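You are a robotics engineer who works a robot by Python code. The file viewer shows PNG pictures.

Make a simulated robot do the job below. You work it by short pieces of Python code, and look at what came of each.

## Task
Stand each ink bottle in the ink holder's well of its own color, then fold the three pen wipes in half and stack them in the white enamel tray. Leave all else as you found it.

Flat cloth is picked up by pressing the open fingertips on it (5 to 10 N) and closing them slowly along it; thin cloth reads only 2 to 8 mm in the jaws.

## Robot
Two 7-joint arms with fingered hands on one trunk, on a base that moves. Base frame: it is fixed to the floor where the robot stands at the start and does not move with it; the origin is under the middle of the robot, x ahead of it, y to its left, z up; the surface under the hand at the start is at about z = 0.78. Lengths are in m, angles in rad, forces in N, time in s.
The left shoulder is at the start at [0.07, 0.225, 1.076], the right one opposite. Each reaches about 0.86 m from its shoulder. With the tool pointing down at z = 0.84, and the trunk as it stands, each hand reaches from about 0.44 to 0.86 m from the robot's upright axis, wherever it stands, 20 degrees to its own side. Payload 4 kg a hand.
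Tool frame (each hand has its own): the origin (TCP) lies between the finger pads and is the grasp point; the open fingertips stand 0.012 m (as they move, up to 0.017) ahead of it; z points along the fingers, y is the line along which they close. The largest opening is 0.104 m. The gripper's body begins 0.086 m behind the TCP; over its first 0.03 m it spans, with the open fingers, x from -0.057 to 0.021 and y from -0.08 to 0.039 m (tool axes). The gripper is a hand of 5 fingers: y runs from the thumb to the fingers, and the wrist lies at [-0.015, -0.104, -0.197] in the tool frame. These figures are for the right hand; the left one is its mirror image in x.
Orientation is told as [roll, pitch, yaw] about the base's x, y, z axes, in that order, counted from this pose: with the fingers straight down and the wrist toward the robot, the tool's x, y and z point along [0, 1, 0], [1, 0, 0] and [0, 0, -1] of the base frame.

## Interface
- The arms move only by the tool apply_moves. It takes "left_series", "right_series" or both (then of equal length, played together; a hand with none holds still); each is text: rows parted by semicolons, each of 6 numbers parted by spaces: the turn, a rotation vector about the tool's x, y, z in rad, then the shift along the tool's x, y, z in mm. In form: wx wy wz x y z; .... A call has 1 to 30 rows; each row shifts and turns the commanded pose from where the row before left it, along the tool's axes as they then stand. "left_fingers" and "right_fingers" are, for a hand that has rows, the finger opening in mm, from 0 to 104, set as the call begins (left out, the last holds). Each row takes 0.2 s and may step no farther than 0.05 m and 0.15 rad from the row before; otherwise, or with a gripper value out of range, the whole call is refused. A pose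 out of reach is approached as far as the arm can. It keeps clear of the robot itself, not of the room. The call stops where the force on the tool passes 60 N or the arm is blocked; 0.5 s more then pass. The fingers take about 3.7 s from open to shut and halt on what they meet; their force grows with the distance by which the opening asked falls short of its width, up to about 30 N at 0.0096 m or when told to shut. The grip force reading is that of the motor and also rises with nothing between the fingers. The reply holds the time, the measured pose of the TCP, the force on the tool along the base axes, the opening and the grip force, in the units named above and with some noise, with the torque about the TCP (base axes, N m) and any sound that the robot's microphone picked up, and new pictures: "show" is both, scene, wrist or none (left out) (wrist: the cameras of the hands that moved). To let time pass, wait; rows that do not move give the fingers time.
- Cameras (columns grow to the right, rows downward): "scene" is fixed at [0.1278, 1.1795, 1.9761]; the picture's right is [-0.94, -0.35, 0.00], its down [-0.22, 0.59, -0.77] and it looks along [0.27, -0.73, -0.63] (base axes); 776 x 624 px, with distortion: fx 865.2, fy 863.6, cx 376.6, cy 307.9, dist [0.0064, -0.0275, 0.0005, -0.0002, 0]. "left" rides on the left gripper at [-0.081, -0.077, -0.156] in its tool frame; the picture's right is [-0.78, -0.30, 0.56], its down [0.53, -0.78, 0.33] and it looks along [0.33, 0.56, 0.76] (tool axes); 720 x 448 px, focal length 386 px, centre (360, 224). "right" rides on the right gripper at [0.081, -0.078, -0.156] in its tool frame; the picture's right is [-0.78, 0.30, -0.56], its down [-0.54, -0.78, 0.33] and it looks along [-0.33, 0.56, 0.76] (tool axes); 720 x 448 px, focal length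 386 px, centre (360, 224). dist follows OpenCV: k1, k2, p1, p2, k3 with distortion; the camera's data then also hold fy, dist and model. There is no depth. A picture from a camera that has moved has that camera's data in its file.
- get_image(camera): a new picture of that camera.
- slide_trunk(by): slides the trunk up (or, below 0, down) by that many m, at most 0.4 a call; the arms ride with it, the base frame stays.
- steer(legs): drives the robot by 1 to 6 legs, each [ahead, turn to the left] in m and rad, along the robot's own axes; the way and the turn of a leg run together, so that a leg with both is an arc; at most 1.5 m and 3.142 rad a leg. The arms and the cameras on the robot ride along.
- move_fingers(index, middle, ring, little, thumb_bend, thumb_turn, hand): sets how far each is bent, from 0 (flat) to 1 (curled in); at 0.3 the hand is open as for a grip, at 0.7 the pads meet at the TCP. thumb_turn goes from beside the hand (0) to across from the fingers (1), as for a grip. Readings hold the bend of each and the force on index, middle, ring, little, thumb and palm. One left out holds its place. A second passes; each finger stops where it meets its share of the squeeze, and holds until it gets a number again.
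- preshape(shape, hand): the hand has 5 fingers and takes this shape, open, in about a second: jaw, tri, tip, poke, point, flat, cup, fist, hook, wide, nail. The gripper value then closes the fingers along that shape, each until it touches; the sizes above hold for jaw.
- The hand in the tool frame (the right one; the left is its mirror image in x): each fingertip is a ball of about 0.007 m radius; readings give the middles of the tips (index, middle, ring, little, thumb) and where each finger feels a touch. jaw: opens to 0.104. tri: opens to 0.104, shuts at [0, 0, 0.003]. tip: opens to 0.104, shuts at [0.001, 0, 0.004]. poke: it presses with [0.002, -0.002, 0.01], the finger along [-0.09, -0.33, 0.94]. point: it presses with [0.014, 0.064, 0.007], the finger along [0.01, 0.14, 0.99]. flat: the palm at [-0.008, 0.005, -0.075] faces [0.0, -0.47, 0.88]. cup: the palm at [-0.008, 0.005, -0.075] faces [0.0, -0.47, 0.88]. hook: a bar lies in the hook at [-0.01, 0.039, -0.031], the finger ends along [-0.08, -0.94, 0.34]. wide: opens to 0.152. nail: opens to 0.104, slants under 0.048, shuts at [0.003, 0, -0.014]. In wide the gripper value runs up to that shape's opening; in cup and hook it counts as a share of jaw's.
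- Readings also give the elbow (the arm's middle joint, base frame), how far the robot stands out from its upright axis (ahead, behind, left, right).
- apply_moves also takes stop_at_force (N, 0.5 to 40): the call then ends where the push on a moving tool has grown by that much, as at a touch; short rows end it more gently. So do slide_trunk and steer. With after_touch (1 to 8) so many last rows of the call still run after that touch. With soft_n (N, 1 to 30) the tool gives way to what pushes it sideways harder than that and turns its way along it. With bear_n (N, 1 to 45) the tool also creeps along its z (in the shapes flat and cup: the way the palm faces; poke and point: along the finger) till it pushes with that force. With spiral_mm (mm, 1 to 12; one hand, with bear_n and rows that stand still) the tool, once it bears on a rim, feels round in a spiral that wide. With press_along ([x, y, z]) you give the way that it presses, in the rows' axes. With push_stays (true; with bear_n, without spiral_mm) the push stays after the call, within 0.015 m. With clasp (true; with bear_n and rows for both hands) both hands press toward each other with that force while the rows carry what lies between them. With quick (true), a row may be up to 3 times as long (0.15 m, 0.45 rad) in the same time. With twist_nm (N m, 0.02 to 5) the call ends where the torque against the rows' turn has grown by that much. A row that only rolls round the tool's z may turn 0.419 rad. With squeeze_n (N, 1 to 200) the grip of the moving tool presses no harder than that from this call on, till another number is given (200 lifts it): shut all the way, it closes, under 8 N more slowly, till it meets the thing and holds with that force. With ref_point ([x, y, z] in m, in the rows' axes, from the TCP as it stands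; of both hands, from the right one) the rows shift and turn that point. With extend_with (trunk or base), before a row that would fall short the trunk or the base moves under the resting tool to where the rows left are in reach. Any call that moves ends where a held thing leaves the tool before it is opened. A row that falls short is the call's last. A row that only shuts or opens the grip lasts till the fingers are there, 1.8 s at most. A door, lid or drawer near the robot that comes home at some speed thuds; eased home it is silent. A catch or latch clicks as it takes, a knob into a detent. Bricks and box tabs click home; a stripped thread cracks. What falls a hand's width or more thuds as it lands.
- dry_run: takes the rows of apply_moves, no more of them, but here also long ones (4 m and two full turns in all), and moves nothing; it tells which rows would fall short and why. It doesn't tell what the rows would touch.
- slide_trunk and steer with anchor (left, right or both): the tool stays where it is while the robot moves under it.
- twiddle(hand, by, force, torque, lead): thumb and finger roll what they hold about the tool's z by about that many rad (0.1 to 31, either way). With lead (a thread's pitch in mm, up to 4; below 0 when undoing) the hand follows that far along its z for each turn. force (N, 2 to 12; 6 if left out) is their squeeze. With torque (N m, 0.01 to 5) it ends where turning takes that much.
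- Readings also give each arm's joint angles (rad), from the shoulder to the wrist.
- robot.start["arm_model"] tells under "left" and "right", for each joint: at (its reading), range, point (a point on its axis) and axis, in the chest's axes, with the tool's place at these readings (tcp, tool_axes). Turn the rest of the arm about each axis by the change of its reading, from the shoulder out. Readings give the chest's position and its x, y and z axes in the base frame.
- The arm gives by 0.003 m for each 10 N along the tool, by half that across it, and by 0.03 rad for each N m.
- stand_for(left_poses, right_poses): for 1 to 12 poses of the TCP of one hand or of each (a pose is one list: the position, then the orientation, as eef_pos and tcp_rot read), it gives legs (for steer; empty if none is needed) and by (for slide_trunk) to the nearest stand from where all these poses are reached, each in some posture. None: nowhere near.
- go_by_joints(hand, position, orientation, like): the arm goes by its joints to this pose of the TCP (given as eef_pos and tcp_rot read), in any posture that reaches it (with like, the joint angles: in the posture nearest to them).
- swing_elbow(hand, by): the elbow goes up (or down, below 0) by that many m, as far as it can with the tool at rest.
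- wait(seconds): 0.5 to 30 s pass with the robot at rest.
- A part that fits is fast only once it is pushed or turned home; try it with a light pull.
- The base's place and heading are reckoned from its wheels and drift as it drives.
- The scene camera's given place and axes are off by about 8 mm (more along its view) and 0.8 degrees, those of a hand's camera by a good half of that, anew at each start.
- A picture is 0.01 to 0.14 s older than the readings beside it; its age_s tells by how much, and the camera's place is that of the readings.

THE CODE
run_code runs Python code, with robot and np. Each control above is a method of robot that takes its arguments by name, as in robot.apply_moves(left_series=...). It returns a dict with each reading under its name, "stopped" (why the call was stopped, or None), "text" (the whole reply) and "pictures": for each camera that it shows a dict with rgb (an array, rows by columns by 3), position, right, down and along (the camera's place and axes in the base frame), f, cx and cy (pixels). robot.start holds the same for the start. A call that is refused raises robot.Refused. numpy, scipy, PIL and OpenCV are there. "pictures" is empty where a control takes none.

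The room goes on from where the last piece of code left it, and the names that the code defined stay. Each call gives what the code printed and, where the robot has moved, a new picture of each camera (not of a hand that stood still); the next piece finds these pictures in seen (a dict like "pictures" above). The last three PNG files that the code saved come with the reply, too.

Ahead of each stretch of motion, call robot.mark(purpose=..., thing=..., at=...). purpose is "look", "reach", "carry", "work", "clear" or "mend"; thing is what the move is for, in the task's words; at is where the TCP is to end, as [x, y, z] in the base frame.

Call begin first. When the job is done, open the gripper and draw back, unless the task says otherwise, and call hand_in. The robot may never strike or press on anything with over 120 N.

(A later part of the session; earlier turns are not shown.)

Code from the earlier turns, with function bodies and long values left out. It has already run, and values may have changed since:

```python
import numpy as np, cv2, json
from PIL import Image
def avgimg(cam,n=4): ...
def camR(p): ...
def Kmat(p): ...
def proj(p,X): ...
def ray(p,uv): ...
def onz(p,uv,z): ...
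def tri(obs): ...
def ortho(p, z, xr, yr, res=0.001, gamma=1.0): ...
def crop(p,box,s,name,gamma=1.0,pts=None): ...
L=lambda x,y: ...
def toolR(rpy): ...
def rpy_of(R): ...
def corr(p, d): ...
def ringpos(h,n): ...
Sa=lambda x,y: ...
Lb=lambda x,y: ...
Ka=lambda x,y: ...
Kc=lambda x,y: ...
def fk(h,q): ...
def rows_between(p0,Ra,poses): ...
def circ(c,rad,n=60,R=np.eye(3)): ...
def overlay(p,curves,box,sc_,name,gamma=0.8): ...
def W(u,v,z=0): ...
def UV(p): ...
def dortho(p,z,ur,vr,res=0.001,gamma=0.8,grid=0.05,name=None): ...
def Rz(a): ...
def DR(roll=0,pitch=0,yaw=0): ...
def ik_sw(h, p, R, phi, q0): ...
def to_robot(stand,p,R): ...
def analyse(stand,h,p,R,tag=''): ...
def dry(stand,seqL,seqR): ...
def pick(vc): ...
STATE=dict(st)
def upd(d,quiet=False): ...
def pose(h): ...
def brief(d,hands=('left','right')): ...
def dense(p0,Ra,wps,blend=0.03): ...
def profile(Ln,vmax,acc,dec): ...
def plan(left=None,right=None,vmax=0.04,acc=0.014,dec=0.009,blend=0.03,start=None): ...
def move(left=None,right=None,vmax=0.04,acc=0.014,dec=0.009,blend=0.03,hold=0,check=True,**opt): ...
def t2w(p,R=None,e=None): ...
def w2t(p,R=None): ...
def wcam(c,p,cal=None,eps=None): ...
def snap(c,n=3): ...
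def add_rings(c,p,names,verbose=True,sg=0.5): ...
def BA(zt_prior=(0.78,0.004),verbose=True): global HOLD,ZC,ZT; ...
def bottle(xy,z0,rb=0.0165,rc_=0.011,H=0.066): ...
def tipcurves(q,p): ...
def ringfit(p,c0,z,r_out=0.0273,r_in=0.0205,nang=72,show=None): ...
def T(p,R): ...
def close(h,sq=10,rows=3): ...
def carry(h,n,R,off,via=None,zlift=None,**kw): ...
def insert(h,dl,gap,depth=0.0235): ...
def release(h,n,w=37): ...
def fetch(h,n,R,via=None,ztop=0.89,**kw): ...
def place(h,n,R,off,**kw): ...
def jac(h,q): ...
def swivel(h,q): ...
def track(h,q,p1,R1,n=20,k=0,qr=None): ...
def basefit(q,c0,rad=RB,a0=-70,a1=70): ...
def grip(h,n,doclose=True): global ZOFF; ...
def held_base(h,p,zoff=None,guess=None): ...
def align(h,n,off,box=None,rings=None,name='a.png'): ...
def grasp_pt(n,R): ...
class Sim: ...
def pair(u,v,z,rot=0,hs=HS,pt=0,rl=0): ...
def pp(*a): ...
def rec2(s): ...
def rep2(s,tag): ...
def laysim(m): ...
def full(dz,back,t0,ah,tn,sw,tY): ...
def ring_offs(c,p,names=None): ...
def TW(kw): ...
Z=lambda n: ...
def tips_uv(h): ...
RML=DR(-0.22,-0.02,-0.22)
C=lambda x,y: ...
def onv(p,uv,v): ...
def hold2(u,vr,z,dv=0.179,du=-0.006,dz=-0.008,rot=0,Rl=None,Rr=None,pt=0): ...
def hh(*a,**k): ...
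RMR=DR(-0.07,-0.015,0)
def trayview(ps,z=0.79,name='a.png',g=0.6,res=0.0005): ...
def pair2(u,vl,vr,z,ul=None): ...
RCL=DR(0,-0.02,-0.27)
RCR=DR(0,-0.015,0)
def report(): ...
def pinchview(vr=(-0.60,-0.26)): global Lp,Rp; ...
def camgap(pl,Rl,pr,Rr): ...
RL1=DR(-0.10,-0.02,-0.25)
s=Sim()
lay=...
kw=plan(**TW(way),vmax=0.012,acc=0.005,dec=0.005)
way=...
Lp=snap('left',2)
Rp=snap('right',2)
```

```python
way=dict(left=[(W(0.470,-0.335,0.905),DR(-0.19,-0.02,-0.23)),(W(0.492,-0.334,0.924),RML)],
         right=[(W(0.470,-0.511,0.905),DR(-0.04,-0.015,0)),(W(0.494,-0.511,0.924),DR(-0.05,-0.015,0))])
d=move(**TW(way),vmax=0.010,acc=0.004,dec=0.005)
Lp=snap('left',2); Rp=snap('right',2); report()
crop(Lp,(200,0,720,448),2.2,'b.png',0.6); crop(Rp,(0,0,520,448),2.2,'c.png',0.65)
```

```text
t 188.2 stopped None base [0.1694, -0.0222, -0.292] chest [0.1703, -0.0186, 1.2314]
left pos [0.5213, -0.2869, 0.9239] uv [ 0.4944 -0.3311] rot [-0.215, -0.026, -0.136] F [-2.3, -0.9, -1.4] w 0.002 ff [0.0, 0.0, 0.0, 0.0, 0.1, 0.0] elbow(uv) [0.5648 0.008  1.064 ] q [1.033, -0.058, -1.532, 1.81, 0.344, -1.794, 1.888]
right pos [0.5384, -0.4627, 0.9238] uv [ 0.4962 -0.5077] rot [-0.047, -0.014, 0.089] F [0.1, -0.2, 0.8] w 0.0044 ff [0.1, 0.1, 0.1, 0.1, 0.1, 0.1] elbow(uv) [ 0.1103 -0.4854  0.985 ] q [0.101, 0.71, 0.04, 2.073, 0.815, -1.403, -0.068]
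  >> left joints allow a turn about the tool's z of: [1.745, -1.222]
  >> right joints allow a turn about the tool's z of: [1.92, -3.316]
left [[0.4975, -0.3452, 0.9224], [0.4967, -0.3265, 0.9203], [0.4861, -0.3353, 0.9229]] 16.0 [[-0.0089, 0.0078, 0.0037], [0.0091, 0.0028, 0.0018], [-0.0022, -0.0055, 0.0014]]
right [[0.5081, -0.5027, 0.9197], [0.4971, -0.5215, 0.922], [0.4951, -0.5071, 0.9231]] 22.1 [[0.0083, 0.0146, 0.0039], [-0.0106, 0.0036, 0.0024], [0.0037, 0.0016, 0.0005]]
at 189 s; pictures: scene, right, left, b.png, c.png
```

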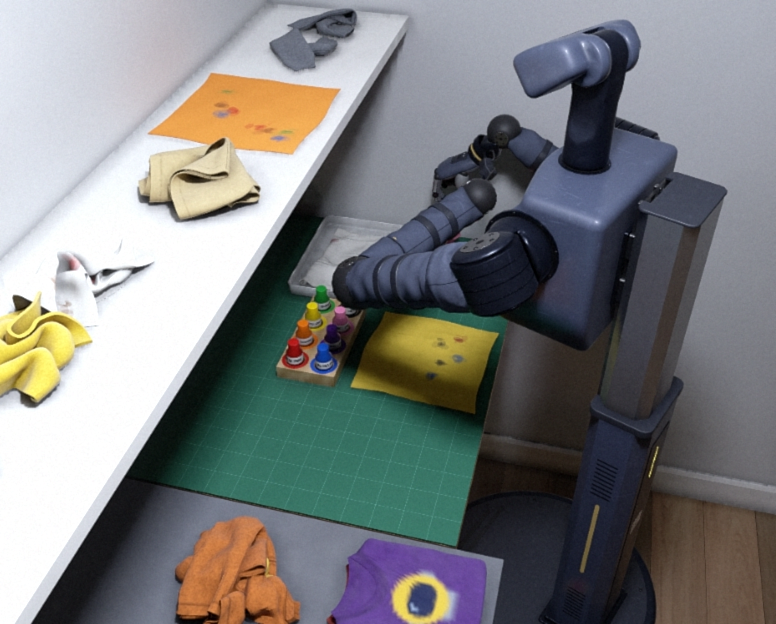

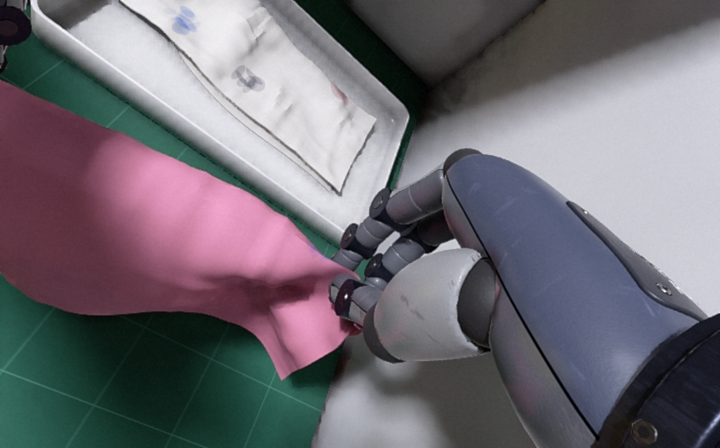

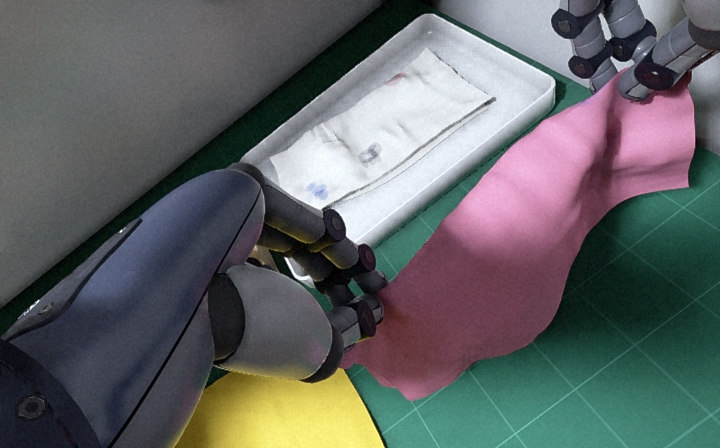

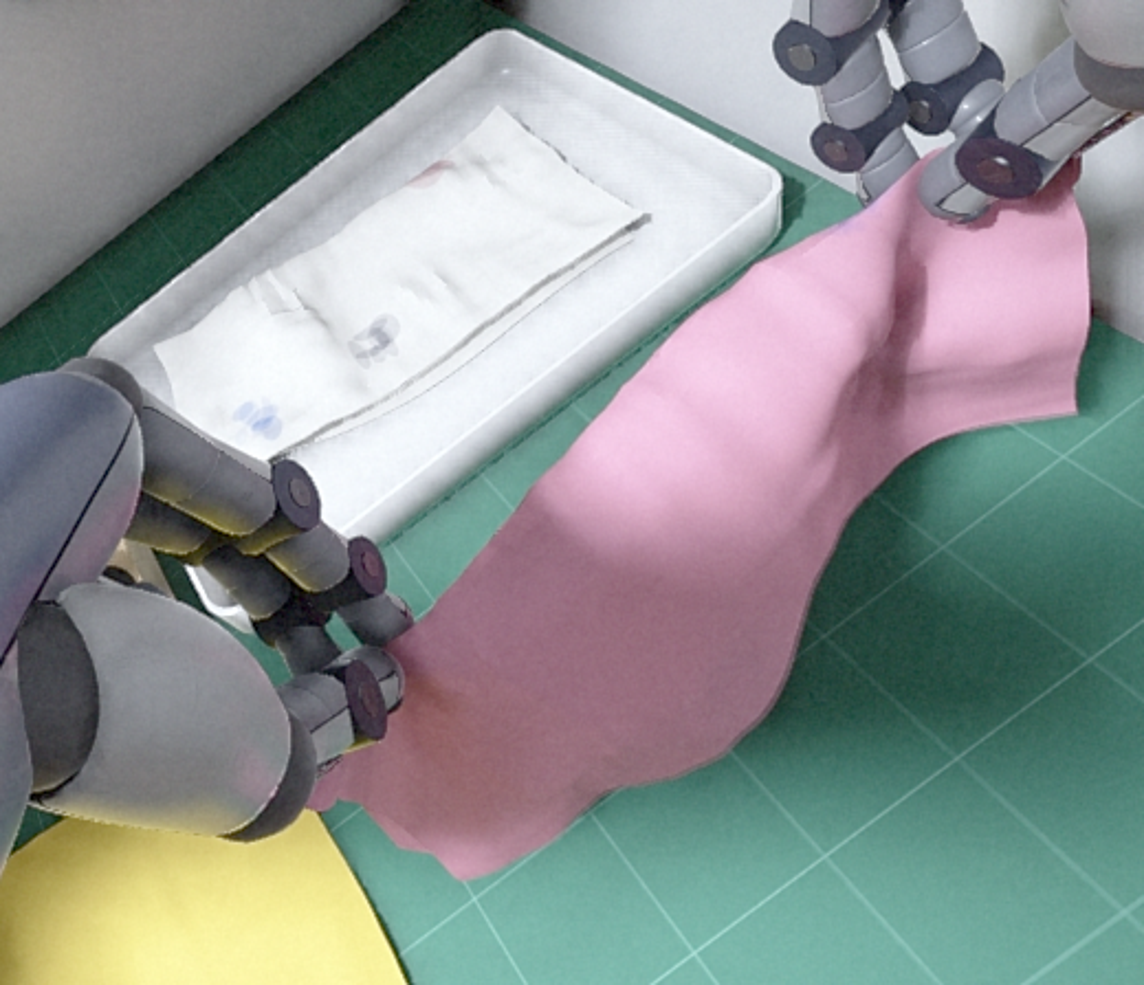

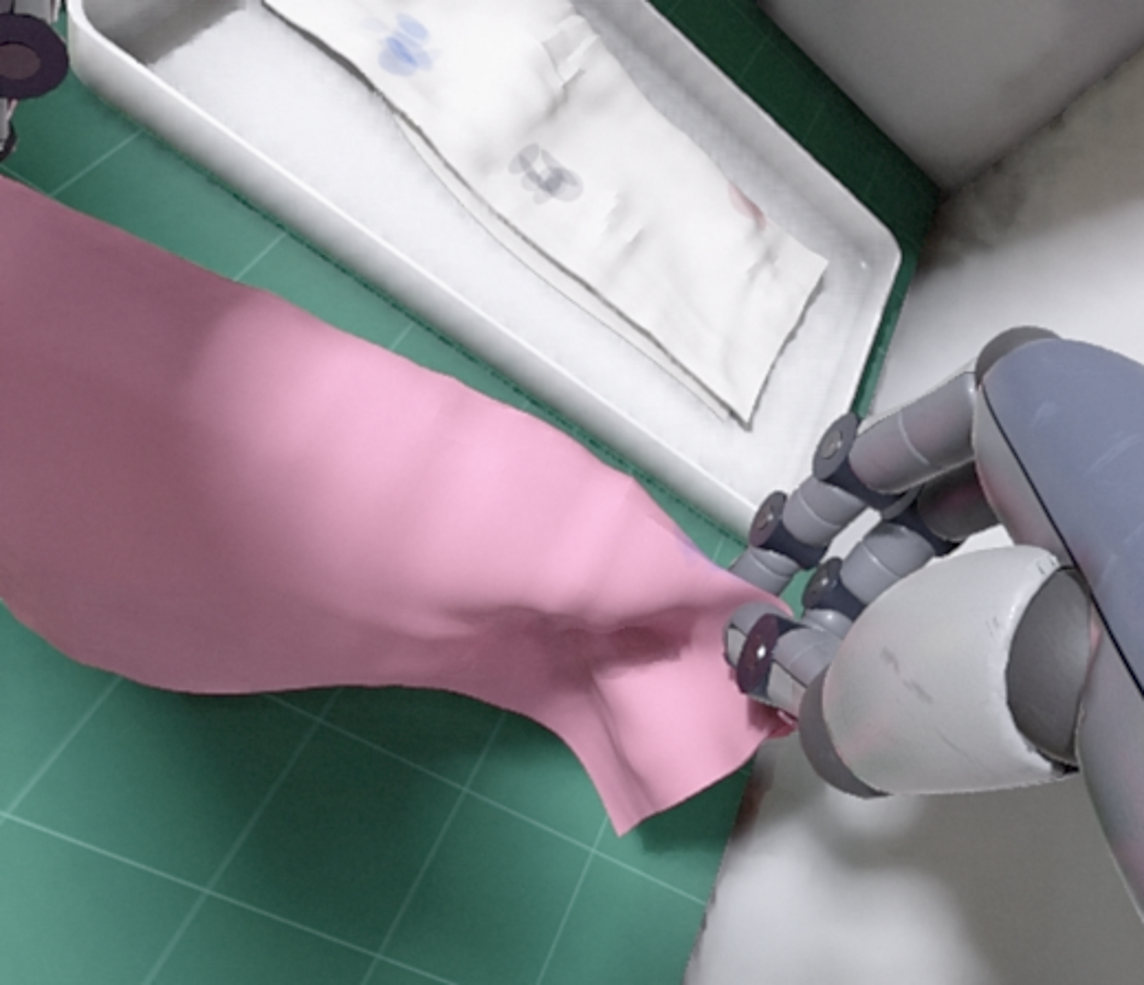

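```python
ql,qr=wcam('left',Lp),wcam('right',Rp)
X,e=tri([(ql,np.array([689.,187.])),(qr,np.array([281.5,379.]))]); print('near right corner',UV(X),e)
X,e=tri([(ql,np.array([693.,76.])),(qr,np.array([361.,331.]))]); print('fold right end',UV(X),e)
for z in(0.79,0.80,0.81): print(z,UV(onz(ql,np.array([413.,401.]),z)))
trayview([('left',Lp),('right',Rp)],z=0.789)
S=snap('scene',3); crop(S,(270,130,520,340),5,'b.png',0.8)
s=Sim()
lay=hh((0.54,-0.511,0.922),(0.585,-0.514,0.912),(0.635,-0.515,0.902),(0.695,-0.515,0.875),(0.735,-0.515,0.840),(0.766,-0.515,0.812),Rr=RMR,dv=0.177,du=-0.002,dz=0.0)
r=s.go(**lay)
```

```text
near right corner [ 0.4646 -0.5343  0.8309] [array([-0.5, -0.3]), array([-0.2,  0.5])]
fold right end [ 0.4797 -0.522   0.9238] [array([-0.7, -0.5]), array([-0.3,  0.7])]
0.79 [ 0.4709 -0.3065  0.79  ]
0.8 [ 0.4685 -0.3084  0.8   ]
0.81 [ 0.4662 -0.3103  0.81  ]
               l mg 0.25(j6) sw 71 shelf 0.16 low 1.02 d 0.43-0.587 || r mg 0.47(j4) sw 26 shelf 0.16 low 0.93 d 0.37-0.610 elbow-wall 0.055
at 189 s; pictures: a.png, b.png
```

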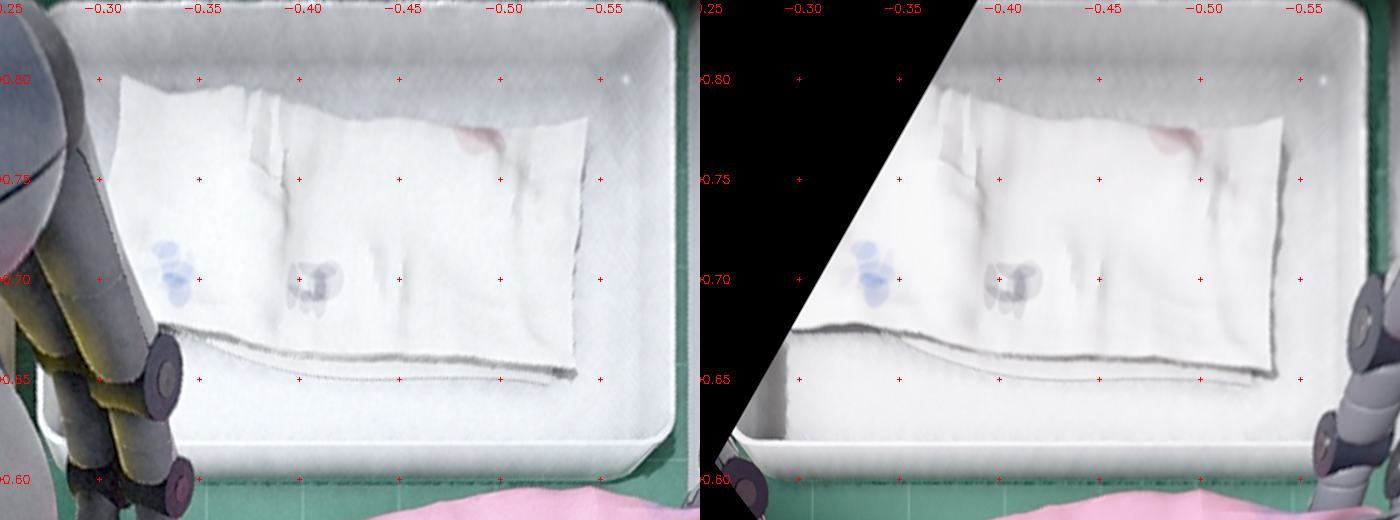

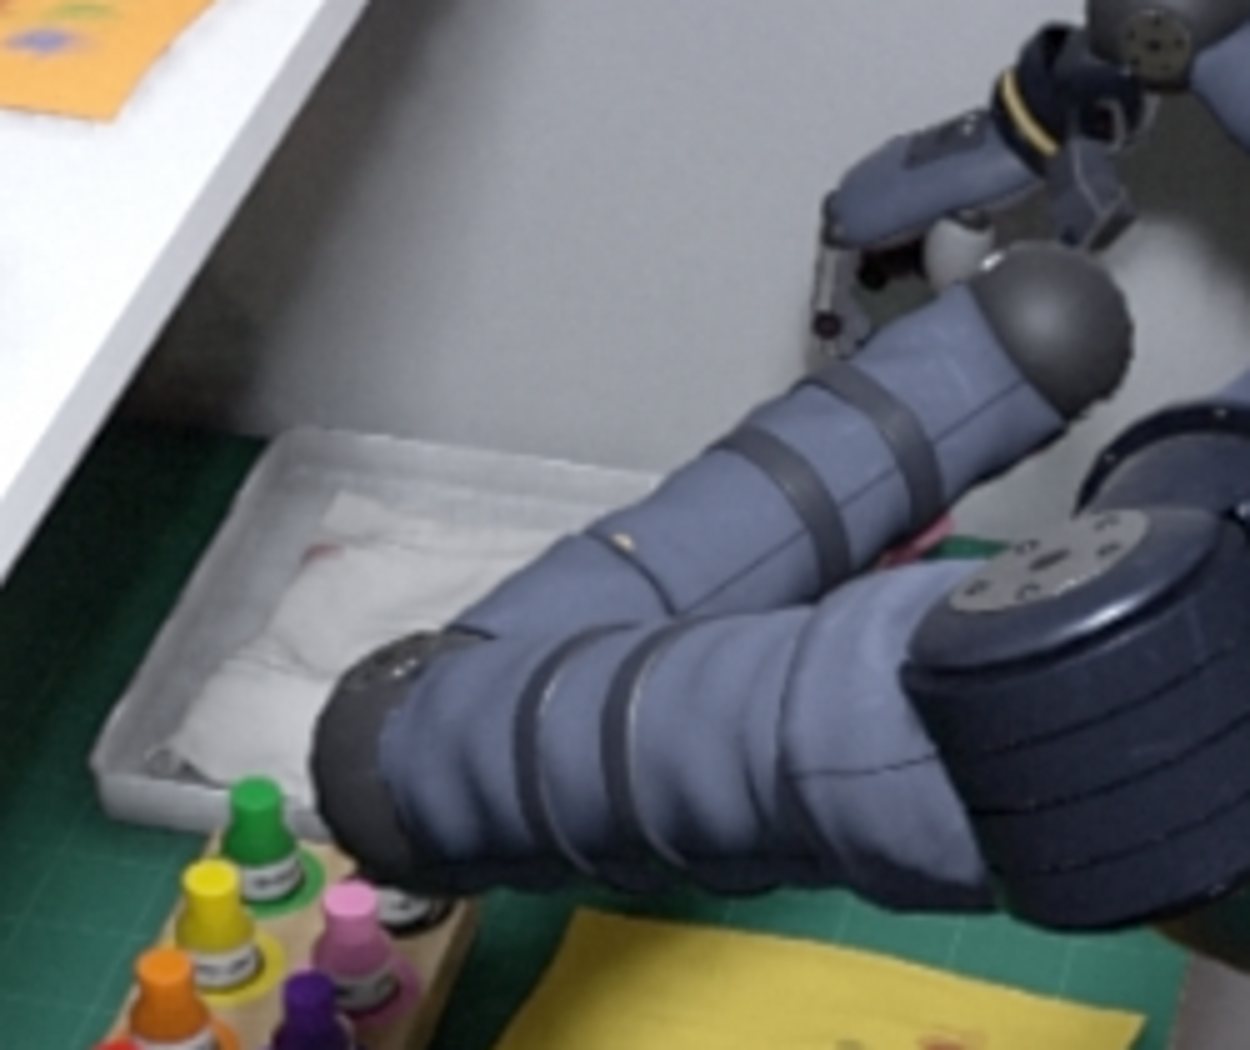

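```python
robot.mark(purpose='carry',thing='pink pen wipe',at=list(map(float,T(W(0.755,-0.515,0.812),RMR)[0])))
lay=hh((0.54,-0.512,0.912,dict(dz=0.010,du=0.0)),(0.585,-0.514,0.897,dict(dz=0.016,du=0.002)),(0.630,-0.515,0.886,dict(dz=0.017,du=0.006)),(0.660,-0.515,0.875,dict(dz=0.015,du=0.010)),Rr=RMR,dv=0.177)
s=Sim(); s.go(**lay)
d=move(**TW(lay),vmax=0.016,acc=0.005,dec=0.006)
Lp=snap('left',2); Rp=snap('right',2); report()
crop(Lp,(200,0,720,448),2.2,'b.png',0.6); crop(Rp,(0,0,520,448),2.2,'c.png',0.65)
```

```text
l mg 0.24(j6) sw 69 shelf 0.16 low 1.02 d 0.43-0.506 || r mg 0.47(j4) sw 32 shelf 0.18 low 0.93 d 0.37-0.501 elbow-wall 0.057
t 191.8 stopped None base [0.1694, -0.0222, -0.292] chest [0.1706, -0.0186, 1.2318]
left pos [0.6989, -0.2747, 0.8892] uv [ 0.6724 -0.3344] rot [-0.218, -0.017, -0.129] F [-1.2, 1.2, -0.5] w 0.002 ff [0.0, 0.0, 0.0, 0.0, 0.0, 0.0] elbow(uv) [0.5971 0.0553 1.083 ] q [1.096, 0.11, -1.442, 1.445, 0.436, -1.34, 1.616]
right pos [0.705, -0.4522, 0.8755] uv [ 0.663  -0.5117] rot [-0.075, -0.017, 0.091] F [-0.3, -0.2, 0.4] w 0.0044 ff [0.0, 0.0, 0.1, 0.1, 0.0, 0.0] elbow(uv) [ 0.261  -0.4604  0.987 ] q [0.557, 0.445, -0.3, 1.478, 0.593, -1.236, -0.168]
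  >> left joints allow a turn about the tool's z of: [1.047, -1.222]
  >> right joints allow a turn about the tool's z of: [2.618, -1.571]
left [[0.6755, -0.3486, 0.8876], [0.6746, -0.33, 0.8855], [0.6641, -0.3389, 0.8882]] 16.2 [[-0.0089, 0.0078, 0.0037], [0.0091, 0.0028, 0.0018], [-0.0022, -0.0055, 0.0014]]
right [[0.675, -0.507, 0.8712], [0.664, -0.5258, 0.874], [0.662, -0.5114, 0.8748]] 22.0 [[0.0083, 0.0146, 0.0039], [-0.0106, 0.0036, 0.0024], [0.0037, 0.0016, 0.0005]]
at 192 s; pictures: scene, right, left, b.png, c.png
```

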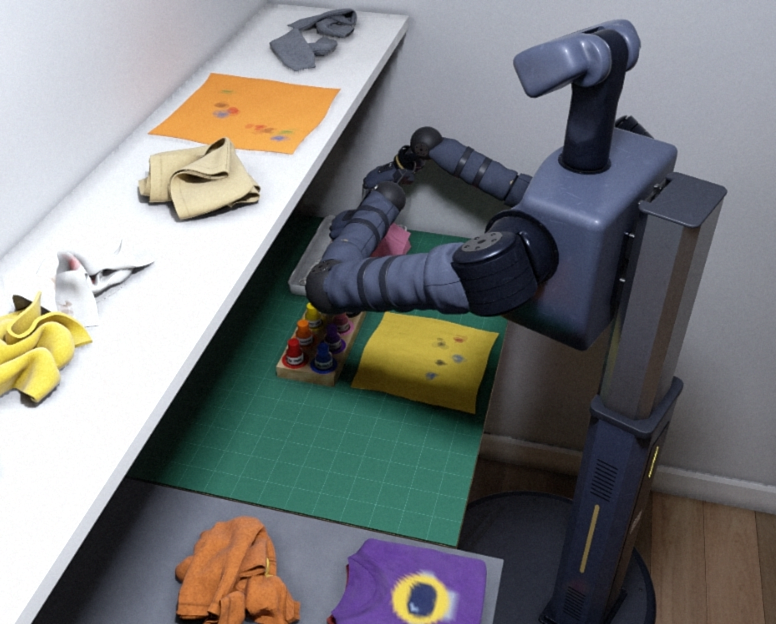

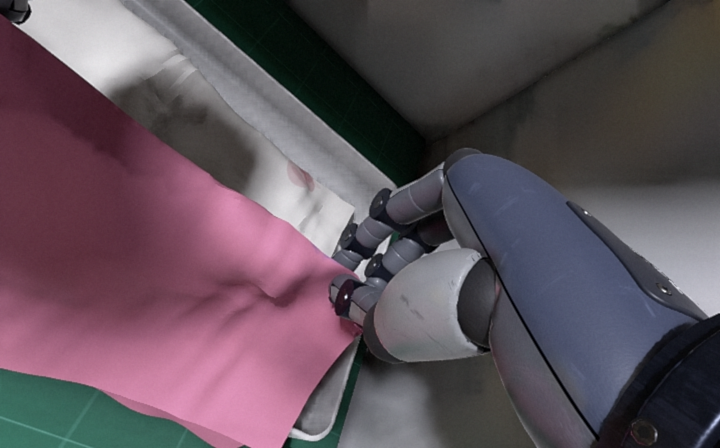

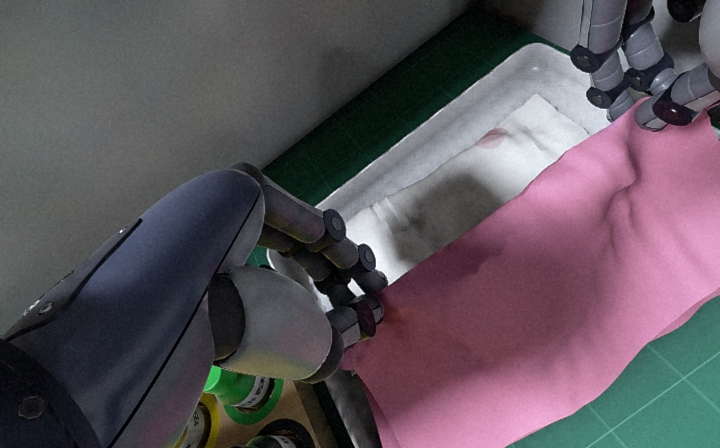

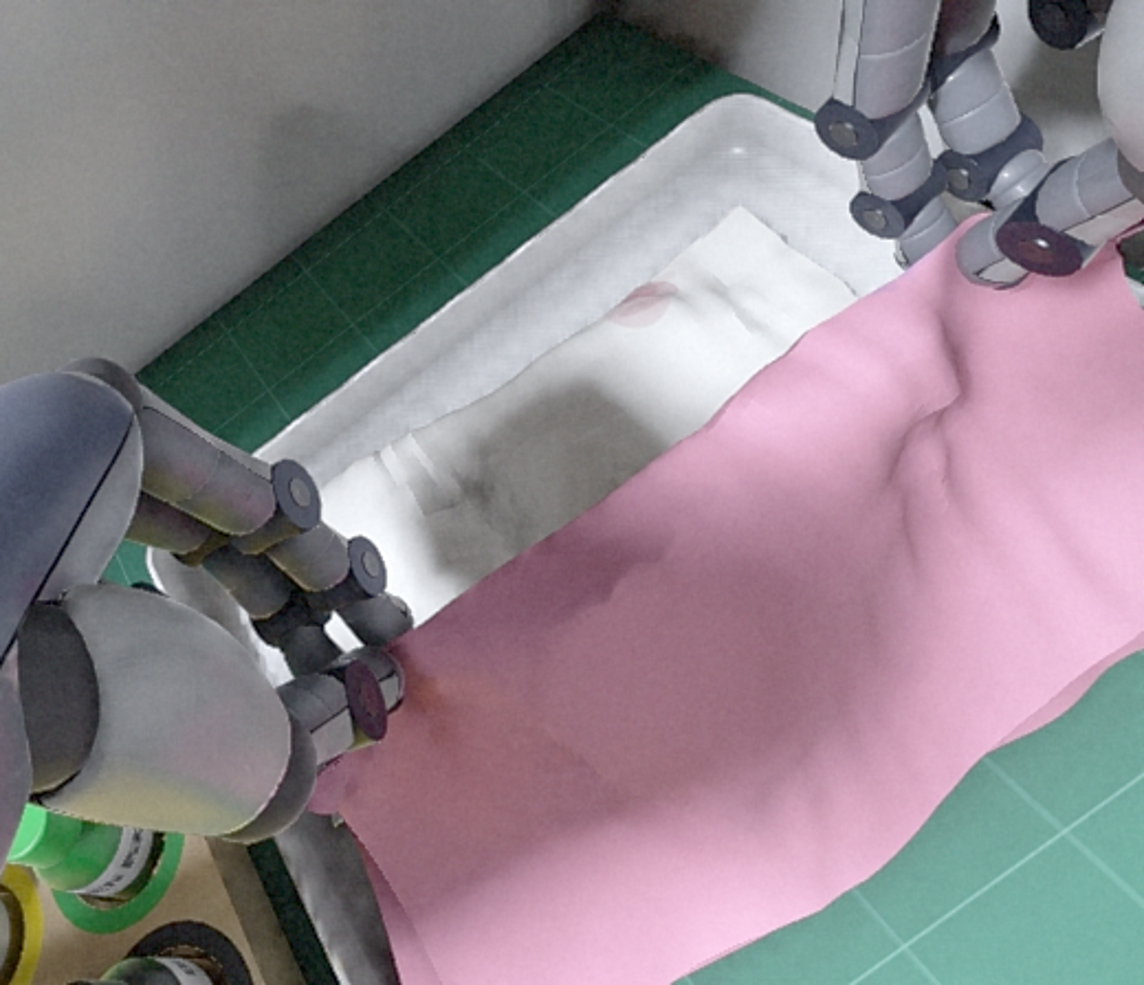

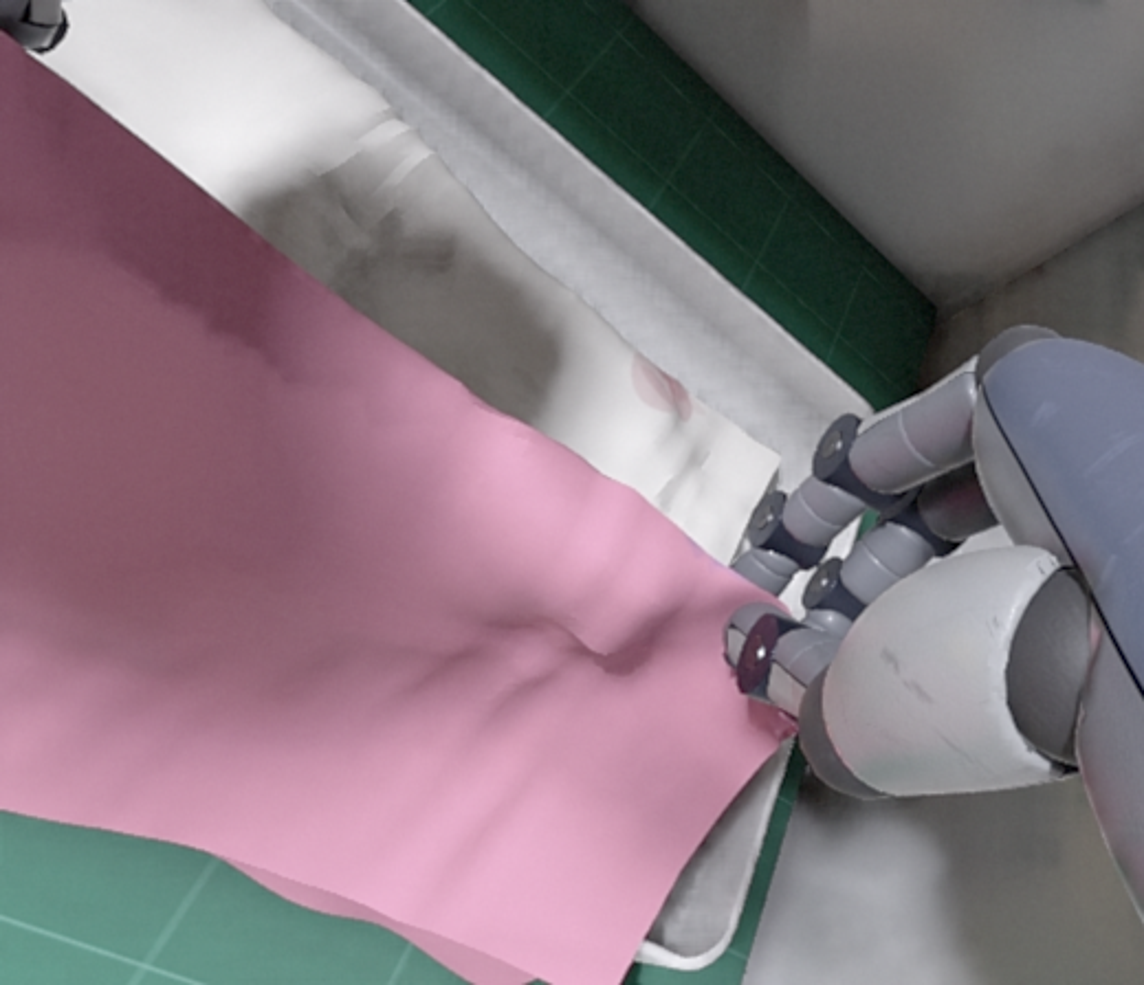

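```python
im=[dortho(wcam(c,p),0.808,(0.52,0.78),(-0.60,-0.25),0.0005,gamma=0.6) for c,p in(('left',Lp),('right',Rp))]
Image.fromarray(np.hstack(im)).save('a.png')
ql,qr=wcam('left',Lp),wcam('right',Rp)
X,e=tri([(ql,np.array([200+988/2.2,750/2.2])),(qr,np.array([215/2.2,853/2.2]))]); print('hem crossing',UV(X),e)
```

```text
hem crossing [ 0.5902 -0.4484  0.7993] [array([0.3, 0.3]), array([ 0.3, -0.4])]
at 192 s; pictures: a.png
```

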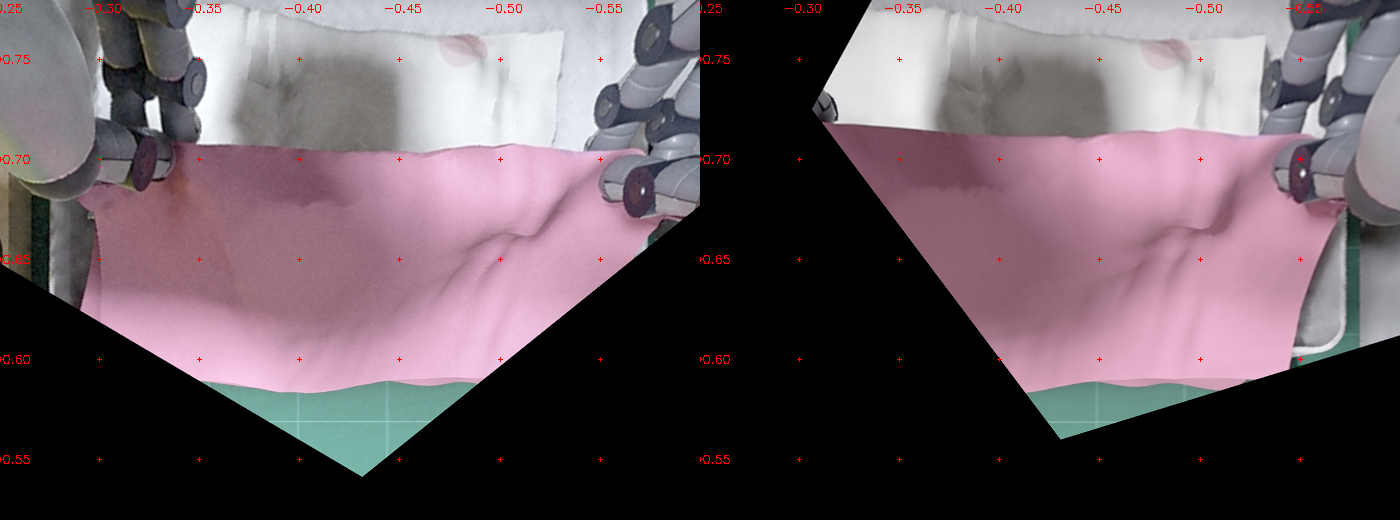

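```python
lay=hh((0.691,-0.515,0.861,dict(dz=0.012,du=0.013)),(0.728,-0.515,0.837,dict(dz=0.006,du=0.015)),(0.756,-0.515,0.811,dict(dz=0.002,du=0.015)),Rr=RMR,dv=0.177)
s=Sim(); s.go(**lay)
d=move(**TW(lay),vmax=0.016,acc=0.005,dec=0.005)
Lp=snap('left',2); Rp=snap('right',2); report()
trayview([('left',Lp),('right',Rp)],z=0.795)
crop(Lp,(200,0,720,448),2.2,'b.png',0.6); crop(Rp,(0,0,520,448),2.2,'c.png',0.65)
```

```text
l mg 0.43(j2) sw 71 shelf 0.16 low 1.02 d 0.52-0.591 || r mg 0.63(j2) sw 27 shelf 0.18 low 0.94 d 0.51-0.602 elbow-wall 0.085
t 194.4 stopped None base [0.1694, -0.0222, -0.292] chest [0.1706, -0.0185, 1.2314]
left pos [0.7994, -0.2668, 0.8128] uv [ 0.7732 -0.3353] rot [-0.225, -0.021, -0.129] F [-2.0, 0.9, 0.1] w 0.002 ff [0.1, 0.1, 0.0, 0.1, 0.1, 0.1] elbow(uv) [0.5819 0.0316 1.073 ] q [1.065, 0.026, -1.438, 0.927, 0.478, -0.93, 1.424]
right pos [0.8003, -0.4438, 0.8109] uv [ 0.7587 -0.5117] rot [-0.073, -0.016, 0.091] F [-0.5, -0.6, 0.3] w 0.0044 ff [0.0, 0.0, 0.0, 0.0, 0.0, 0.0] elbow(uv) [ 0.3536 -0.4233  1.023 ] q [0.813, 0.229, -0.382, 0.834, 0.564, -0.923, -0.337]
  >> left joints allow a turn about the tool's z of: [0.698, -0.698]
  >> right joints allow a turn about the tool's z of: [1.396, -0.524]
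left [[0.7743, -0.3494, 0.8105], [0.7754, -0.331, 0.8091], [0.7649, -0.3399, 0.8118]] 16.0 [[-0.0089, 0.0057, 0.0045], [0.0091, 0.0028, 0.0018], [-0.0022, -0.0055, 0.0014]]
right [[0.7707, -0.507, 0.8066], [0.7597, -0.5258, 0.8093], [0.7576, -0.5114, 0.8102]] 22.2 [[0.0083, 0.0146, 0.0039], [-0.0106, 0.0036, 0.0024], [0.0037, 0.0016, 0.0005]]
at 194 s; pictures: scene, right, left, a.png, b.png, c.png
```

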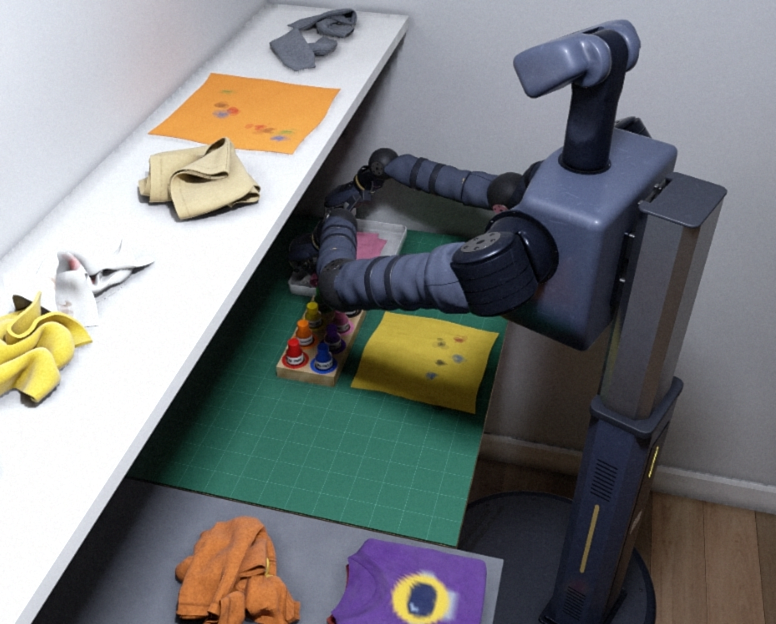

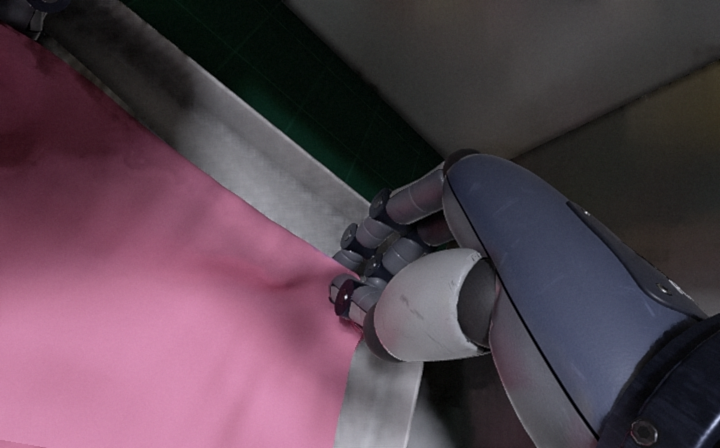

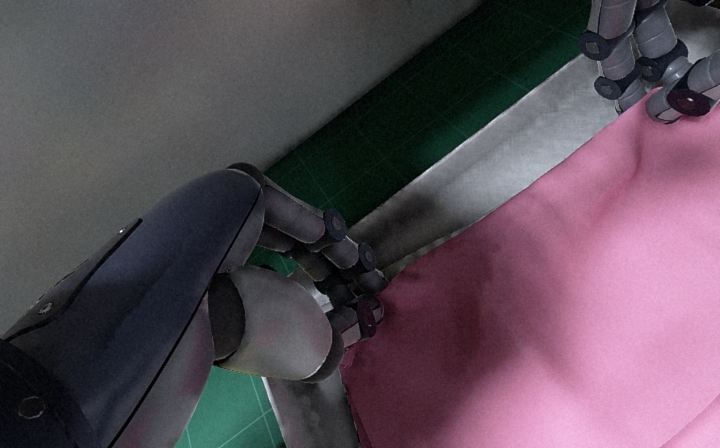

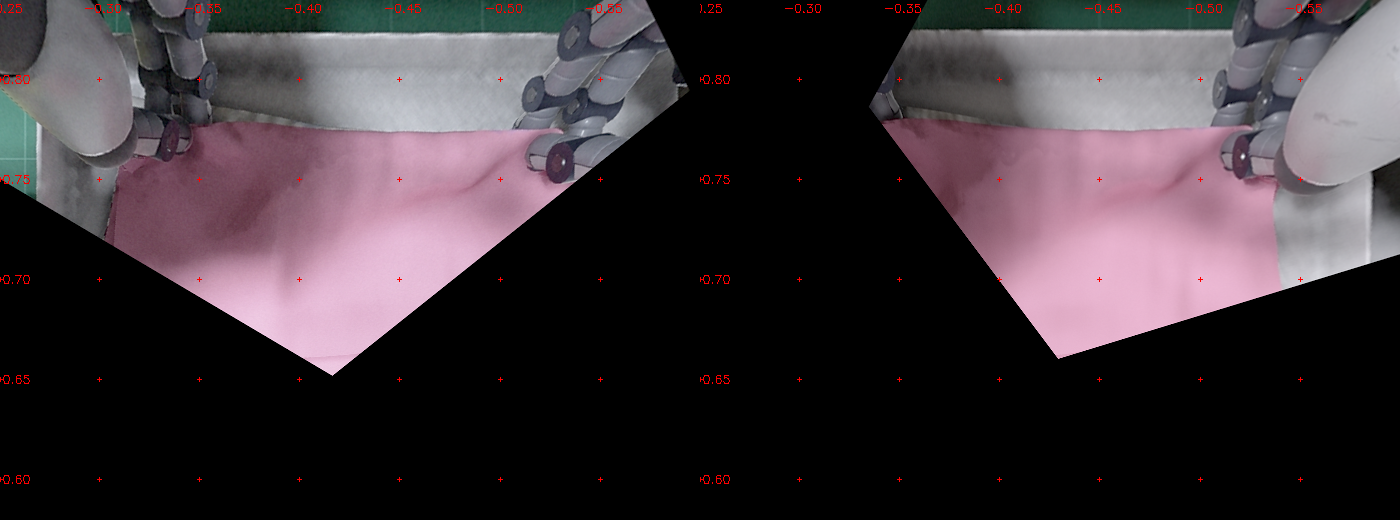

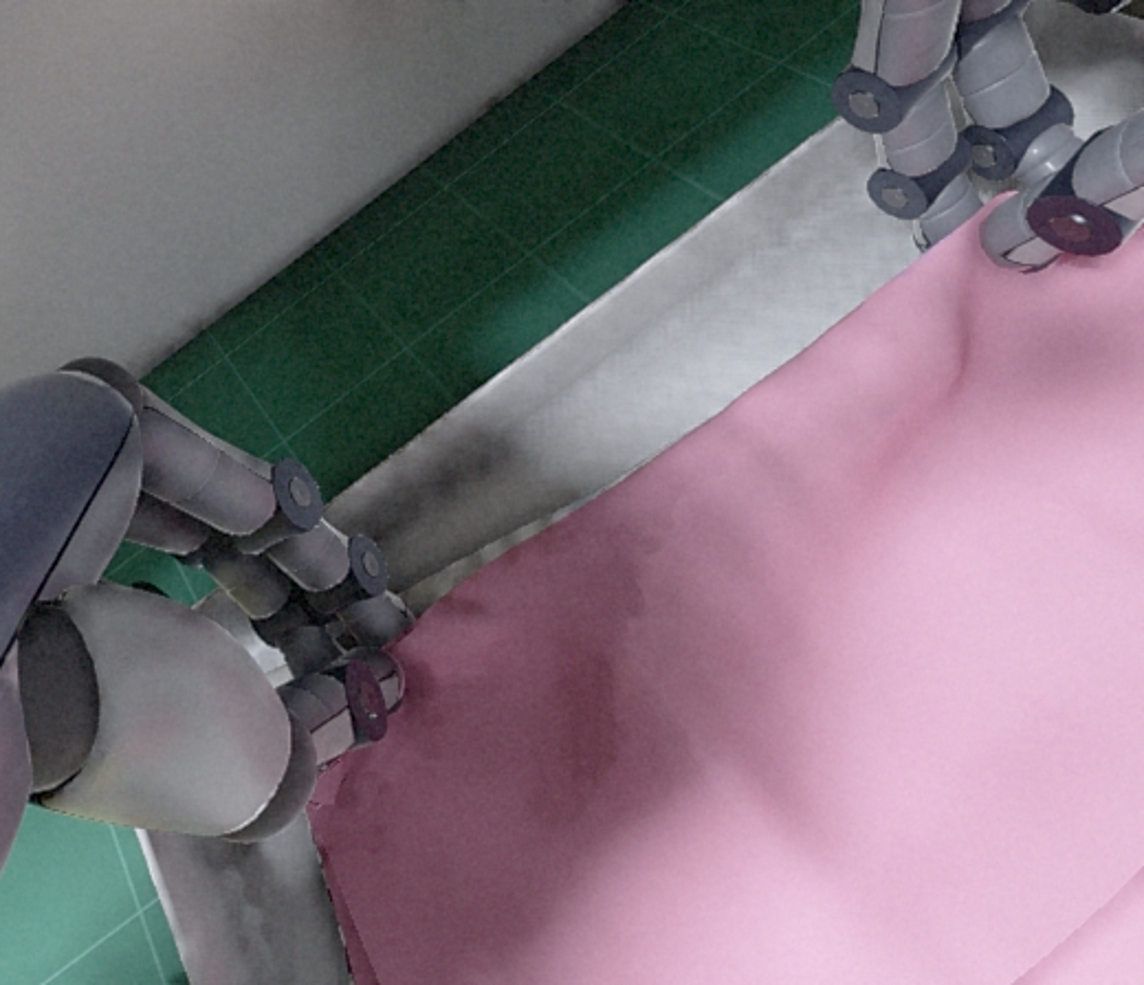

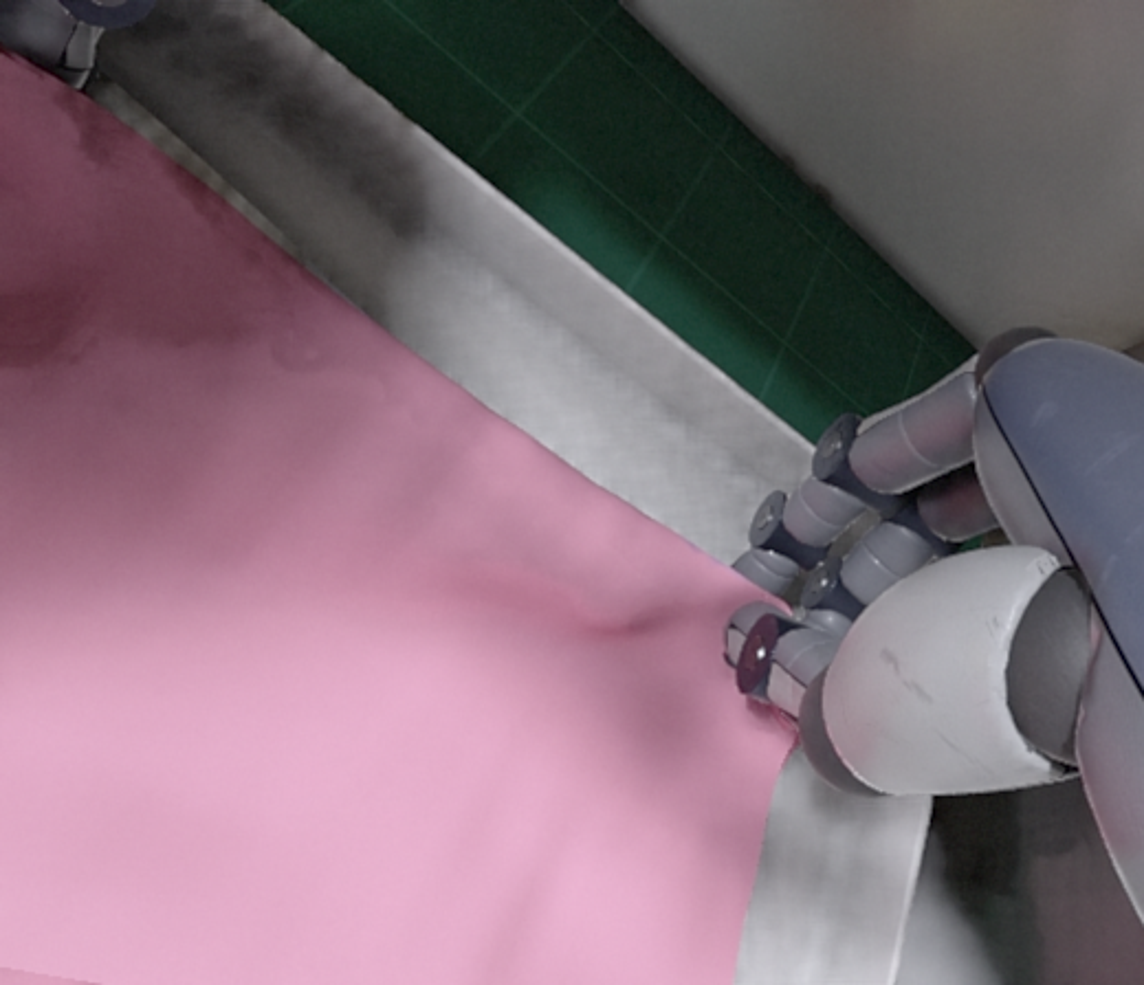

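```python
robot.mark(purpose='clear',thing='pink pen wipe',at=list(map(float,T(W(0.66,-0.510,0.90),RMR)[0])))
way=dict(left=[(W(0.774,-0.338,0.822),RML),(W(0.774,-0.338,0.838),RML),(W(0.760,-0.337,0.868),RML),(W(0.665,-0.330,0.90),RML)],
         right=[(W(0.768,-0.515,0.812),RMR),(W(0.779,-0.515,0.826),RMR),(W(0.762,-0.514,0.866),RMR),(W(0.665,-0.510,0.90),RMR)])
s=Sim(); s.go(**way)
kw=plan(**TW(way),vmax=0.03,acc=0.005,dec=0.009,blend=0.012)
kw={k:Z(3)+';'+v for k,v in kw.items()}
print(robot.dry_run(**kw)['text'][:60], kw['left_series'].count(';')+1)
d=upd(robot.apply_moves(**kw,left_fingers=18,right_fingers=22)); brief(d)
Lp=snap('left',2); Rp=snap('right',2); report()
trayview([('left',Lp),('right',Rp)],z=0.795)
crop(Lp,(200,0,720,448),2.2,'b.png',0.6); crop(Rp,(0,0,520,448),2.2,'c.png',0.65)
```

```text
l mg 0.44(j2) sw 69 shelf 0.15 low 1.03 d 0.49-0.588 || r mg 0.60(j2) sw 32 shelf 0.15 low 0.94 d 0.49-0.613 elbow-wall 0.079
every row is in reach
left fingertips at the last pose, as n 13
t 197.9 stopped None base [0.1694, -0.0222, -0.292] chest [0.1703, -0.0185, 1.233]
left pos [0.6938, -0.2671, 0.9004] uv [ 0.668  -0.3264] rot [-0.22, -0.021, -0.134] F [-1.4, 1.8, -1.3] w 0.0177 ff [0.1, 0.0, 0.1, 0.0, 0.0, 0.0] elbow(uv) [0.5998 0.0631 1.086 ] q [1.1, 0.136, -1.429, 1.506, 0.44, -1.372, 1.616]
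right pos [0.7087, -0.4471, 0.9001] uv [ 0.6672 -0.507 ] rot [-0.065, -0.016, 0.089] F [-0.2, 0.3, 1.6] w 0.0218 ff [0.0, 0.0, 0.0, 0.0, 0.0, 0.1] elbow(uv) [ 0.2699 -0.4622  0.995 ] q [0.595, 0.442, -0.298, 1.503, 0.6, -1.297, -0.145]
  >> left joints allow a turn about the tool's z of: [1.047, -1.222]
  >> right joints allow a turn about the tool's z of: [2.618, -1.571]
left [[0.679, -0.3431, 0.899], [0.6827, -0.3252, 0.8948], [0.6481, -0.3267, 0.8968]] 0.1 [[-0.0095, 0.0161, 0.0039], [0.0092, 0.0157, 0.004], [-0.0002, -0.0177, 0.0034]]
right [[0.6832, -0.5011, 0.8961], [0.6835, -0.5183, 0.8963], [0.6452, -0.5099, 0.8966]] 0.1 [[0.0094, 0.0186, 0.0037], [-0.0078, 0.0189, 0.0046], [0.0006, -0.0193, 0.0032]]
at 198 s; pictures: scene, right, left, a.png, b.png, c.png
```

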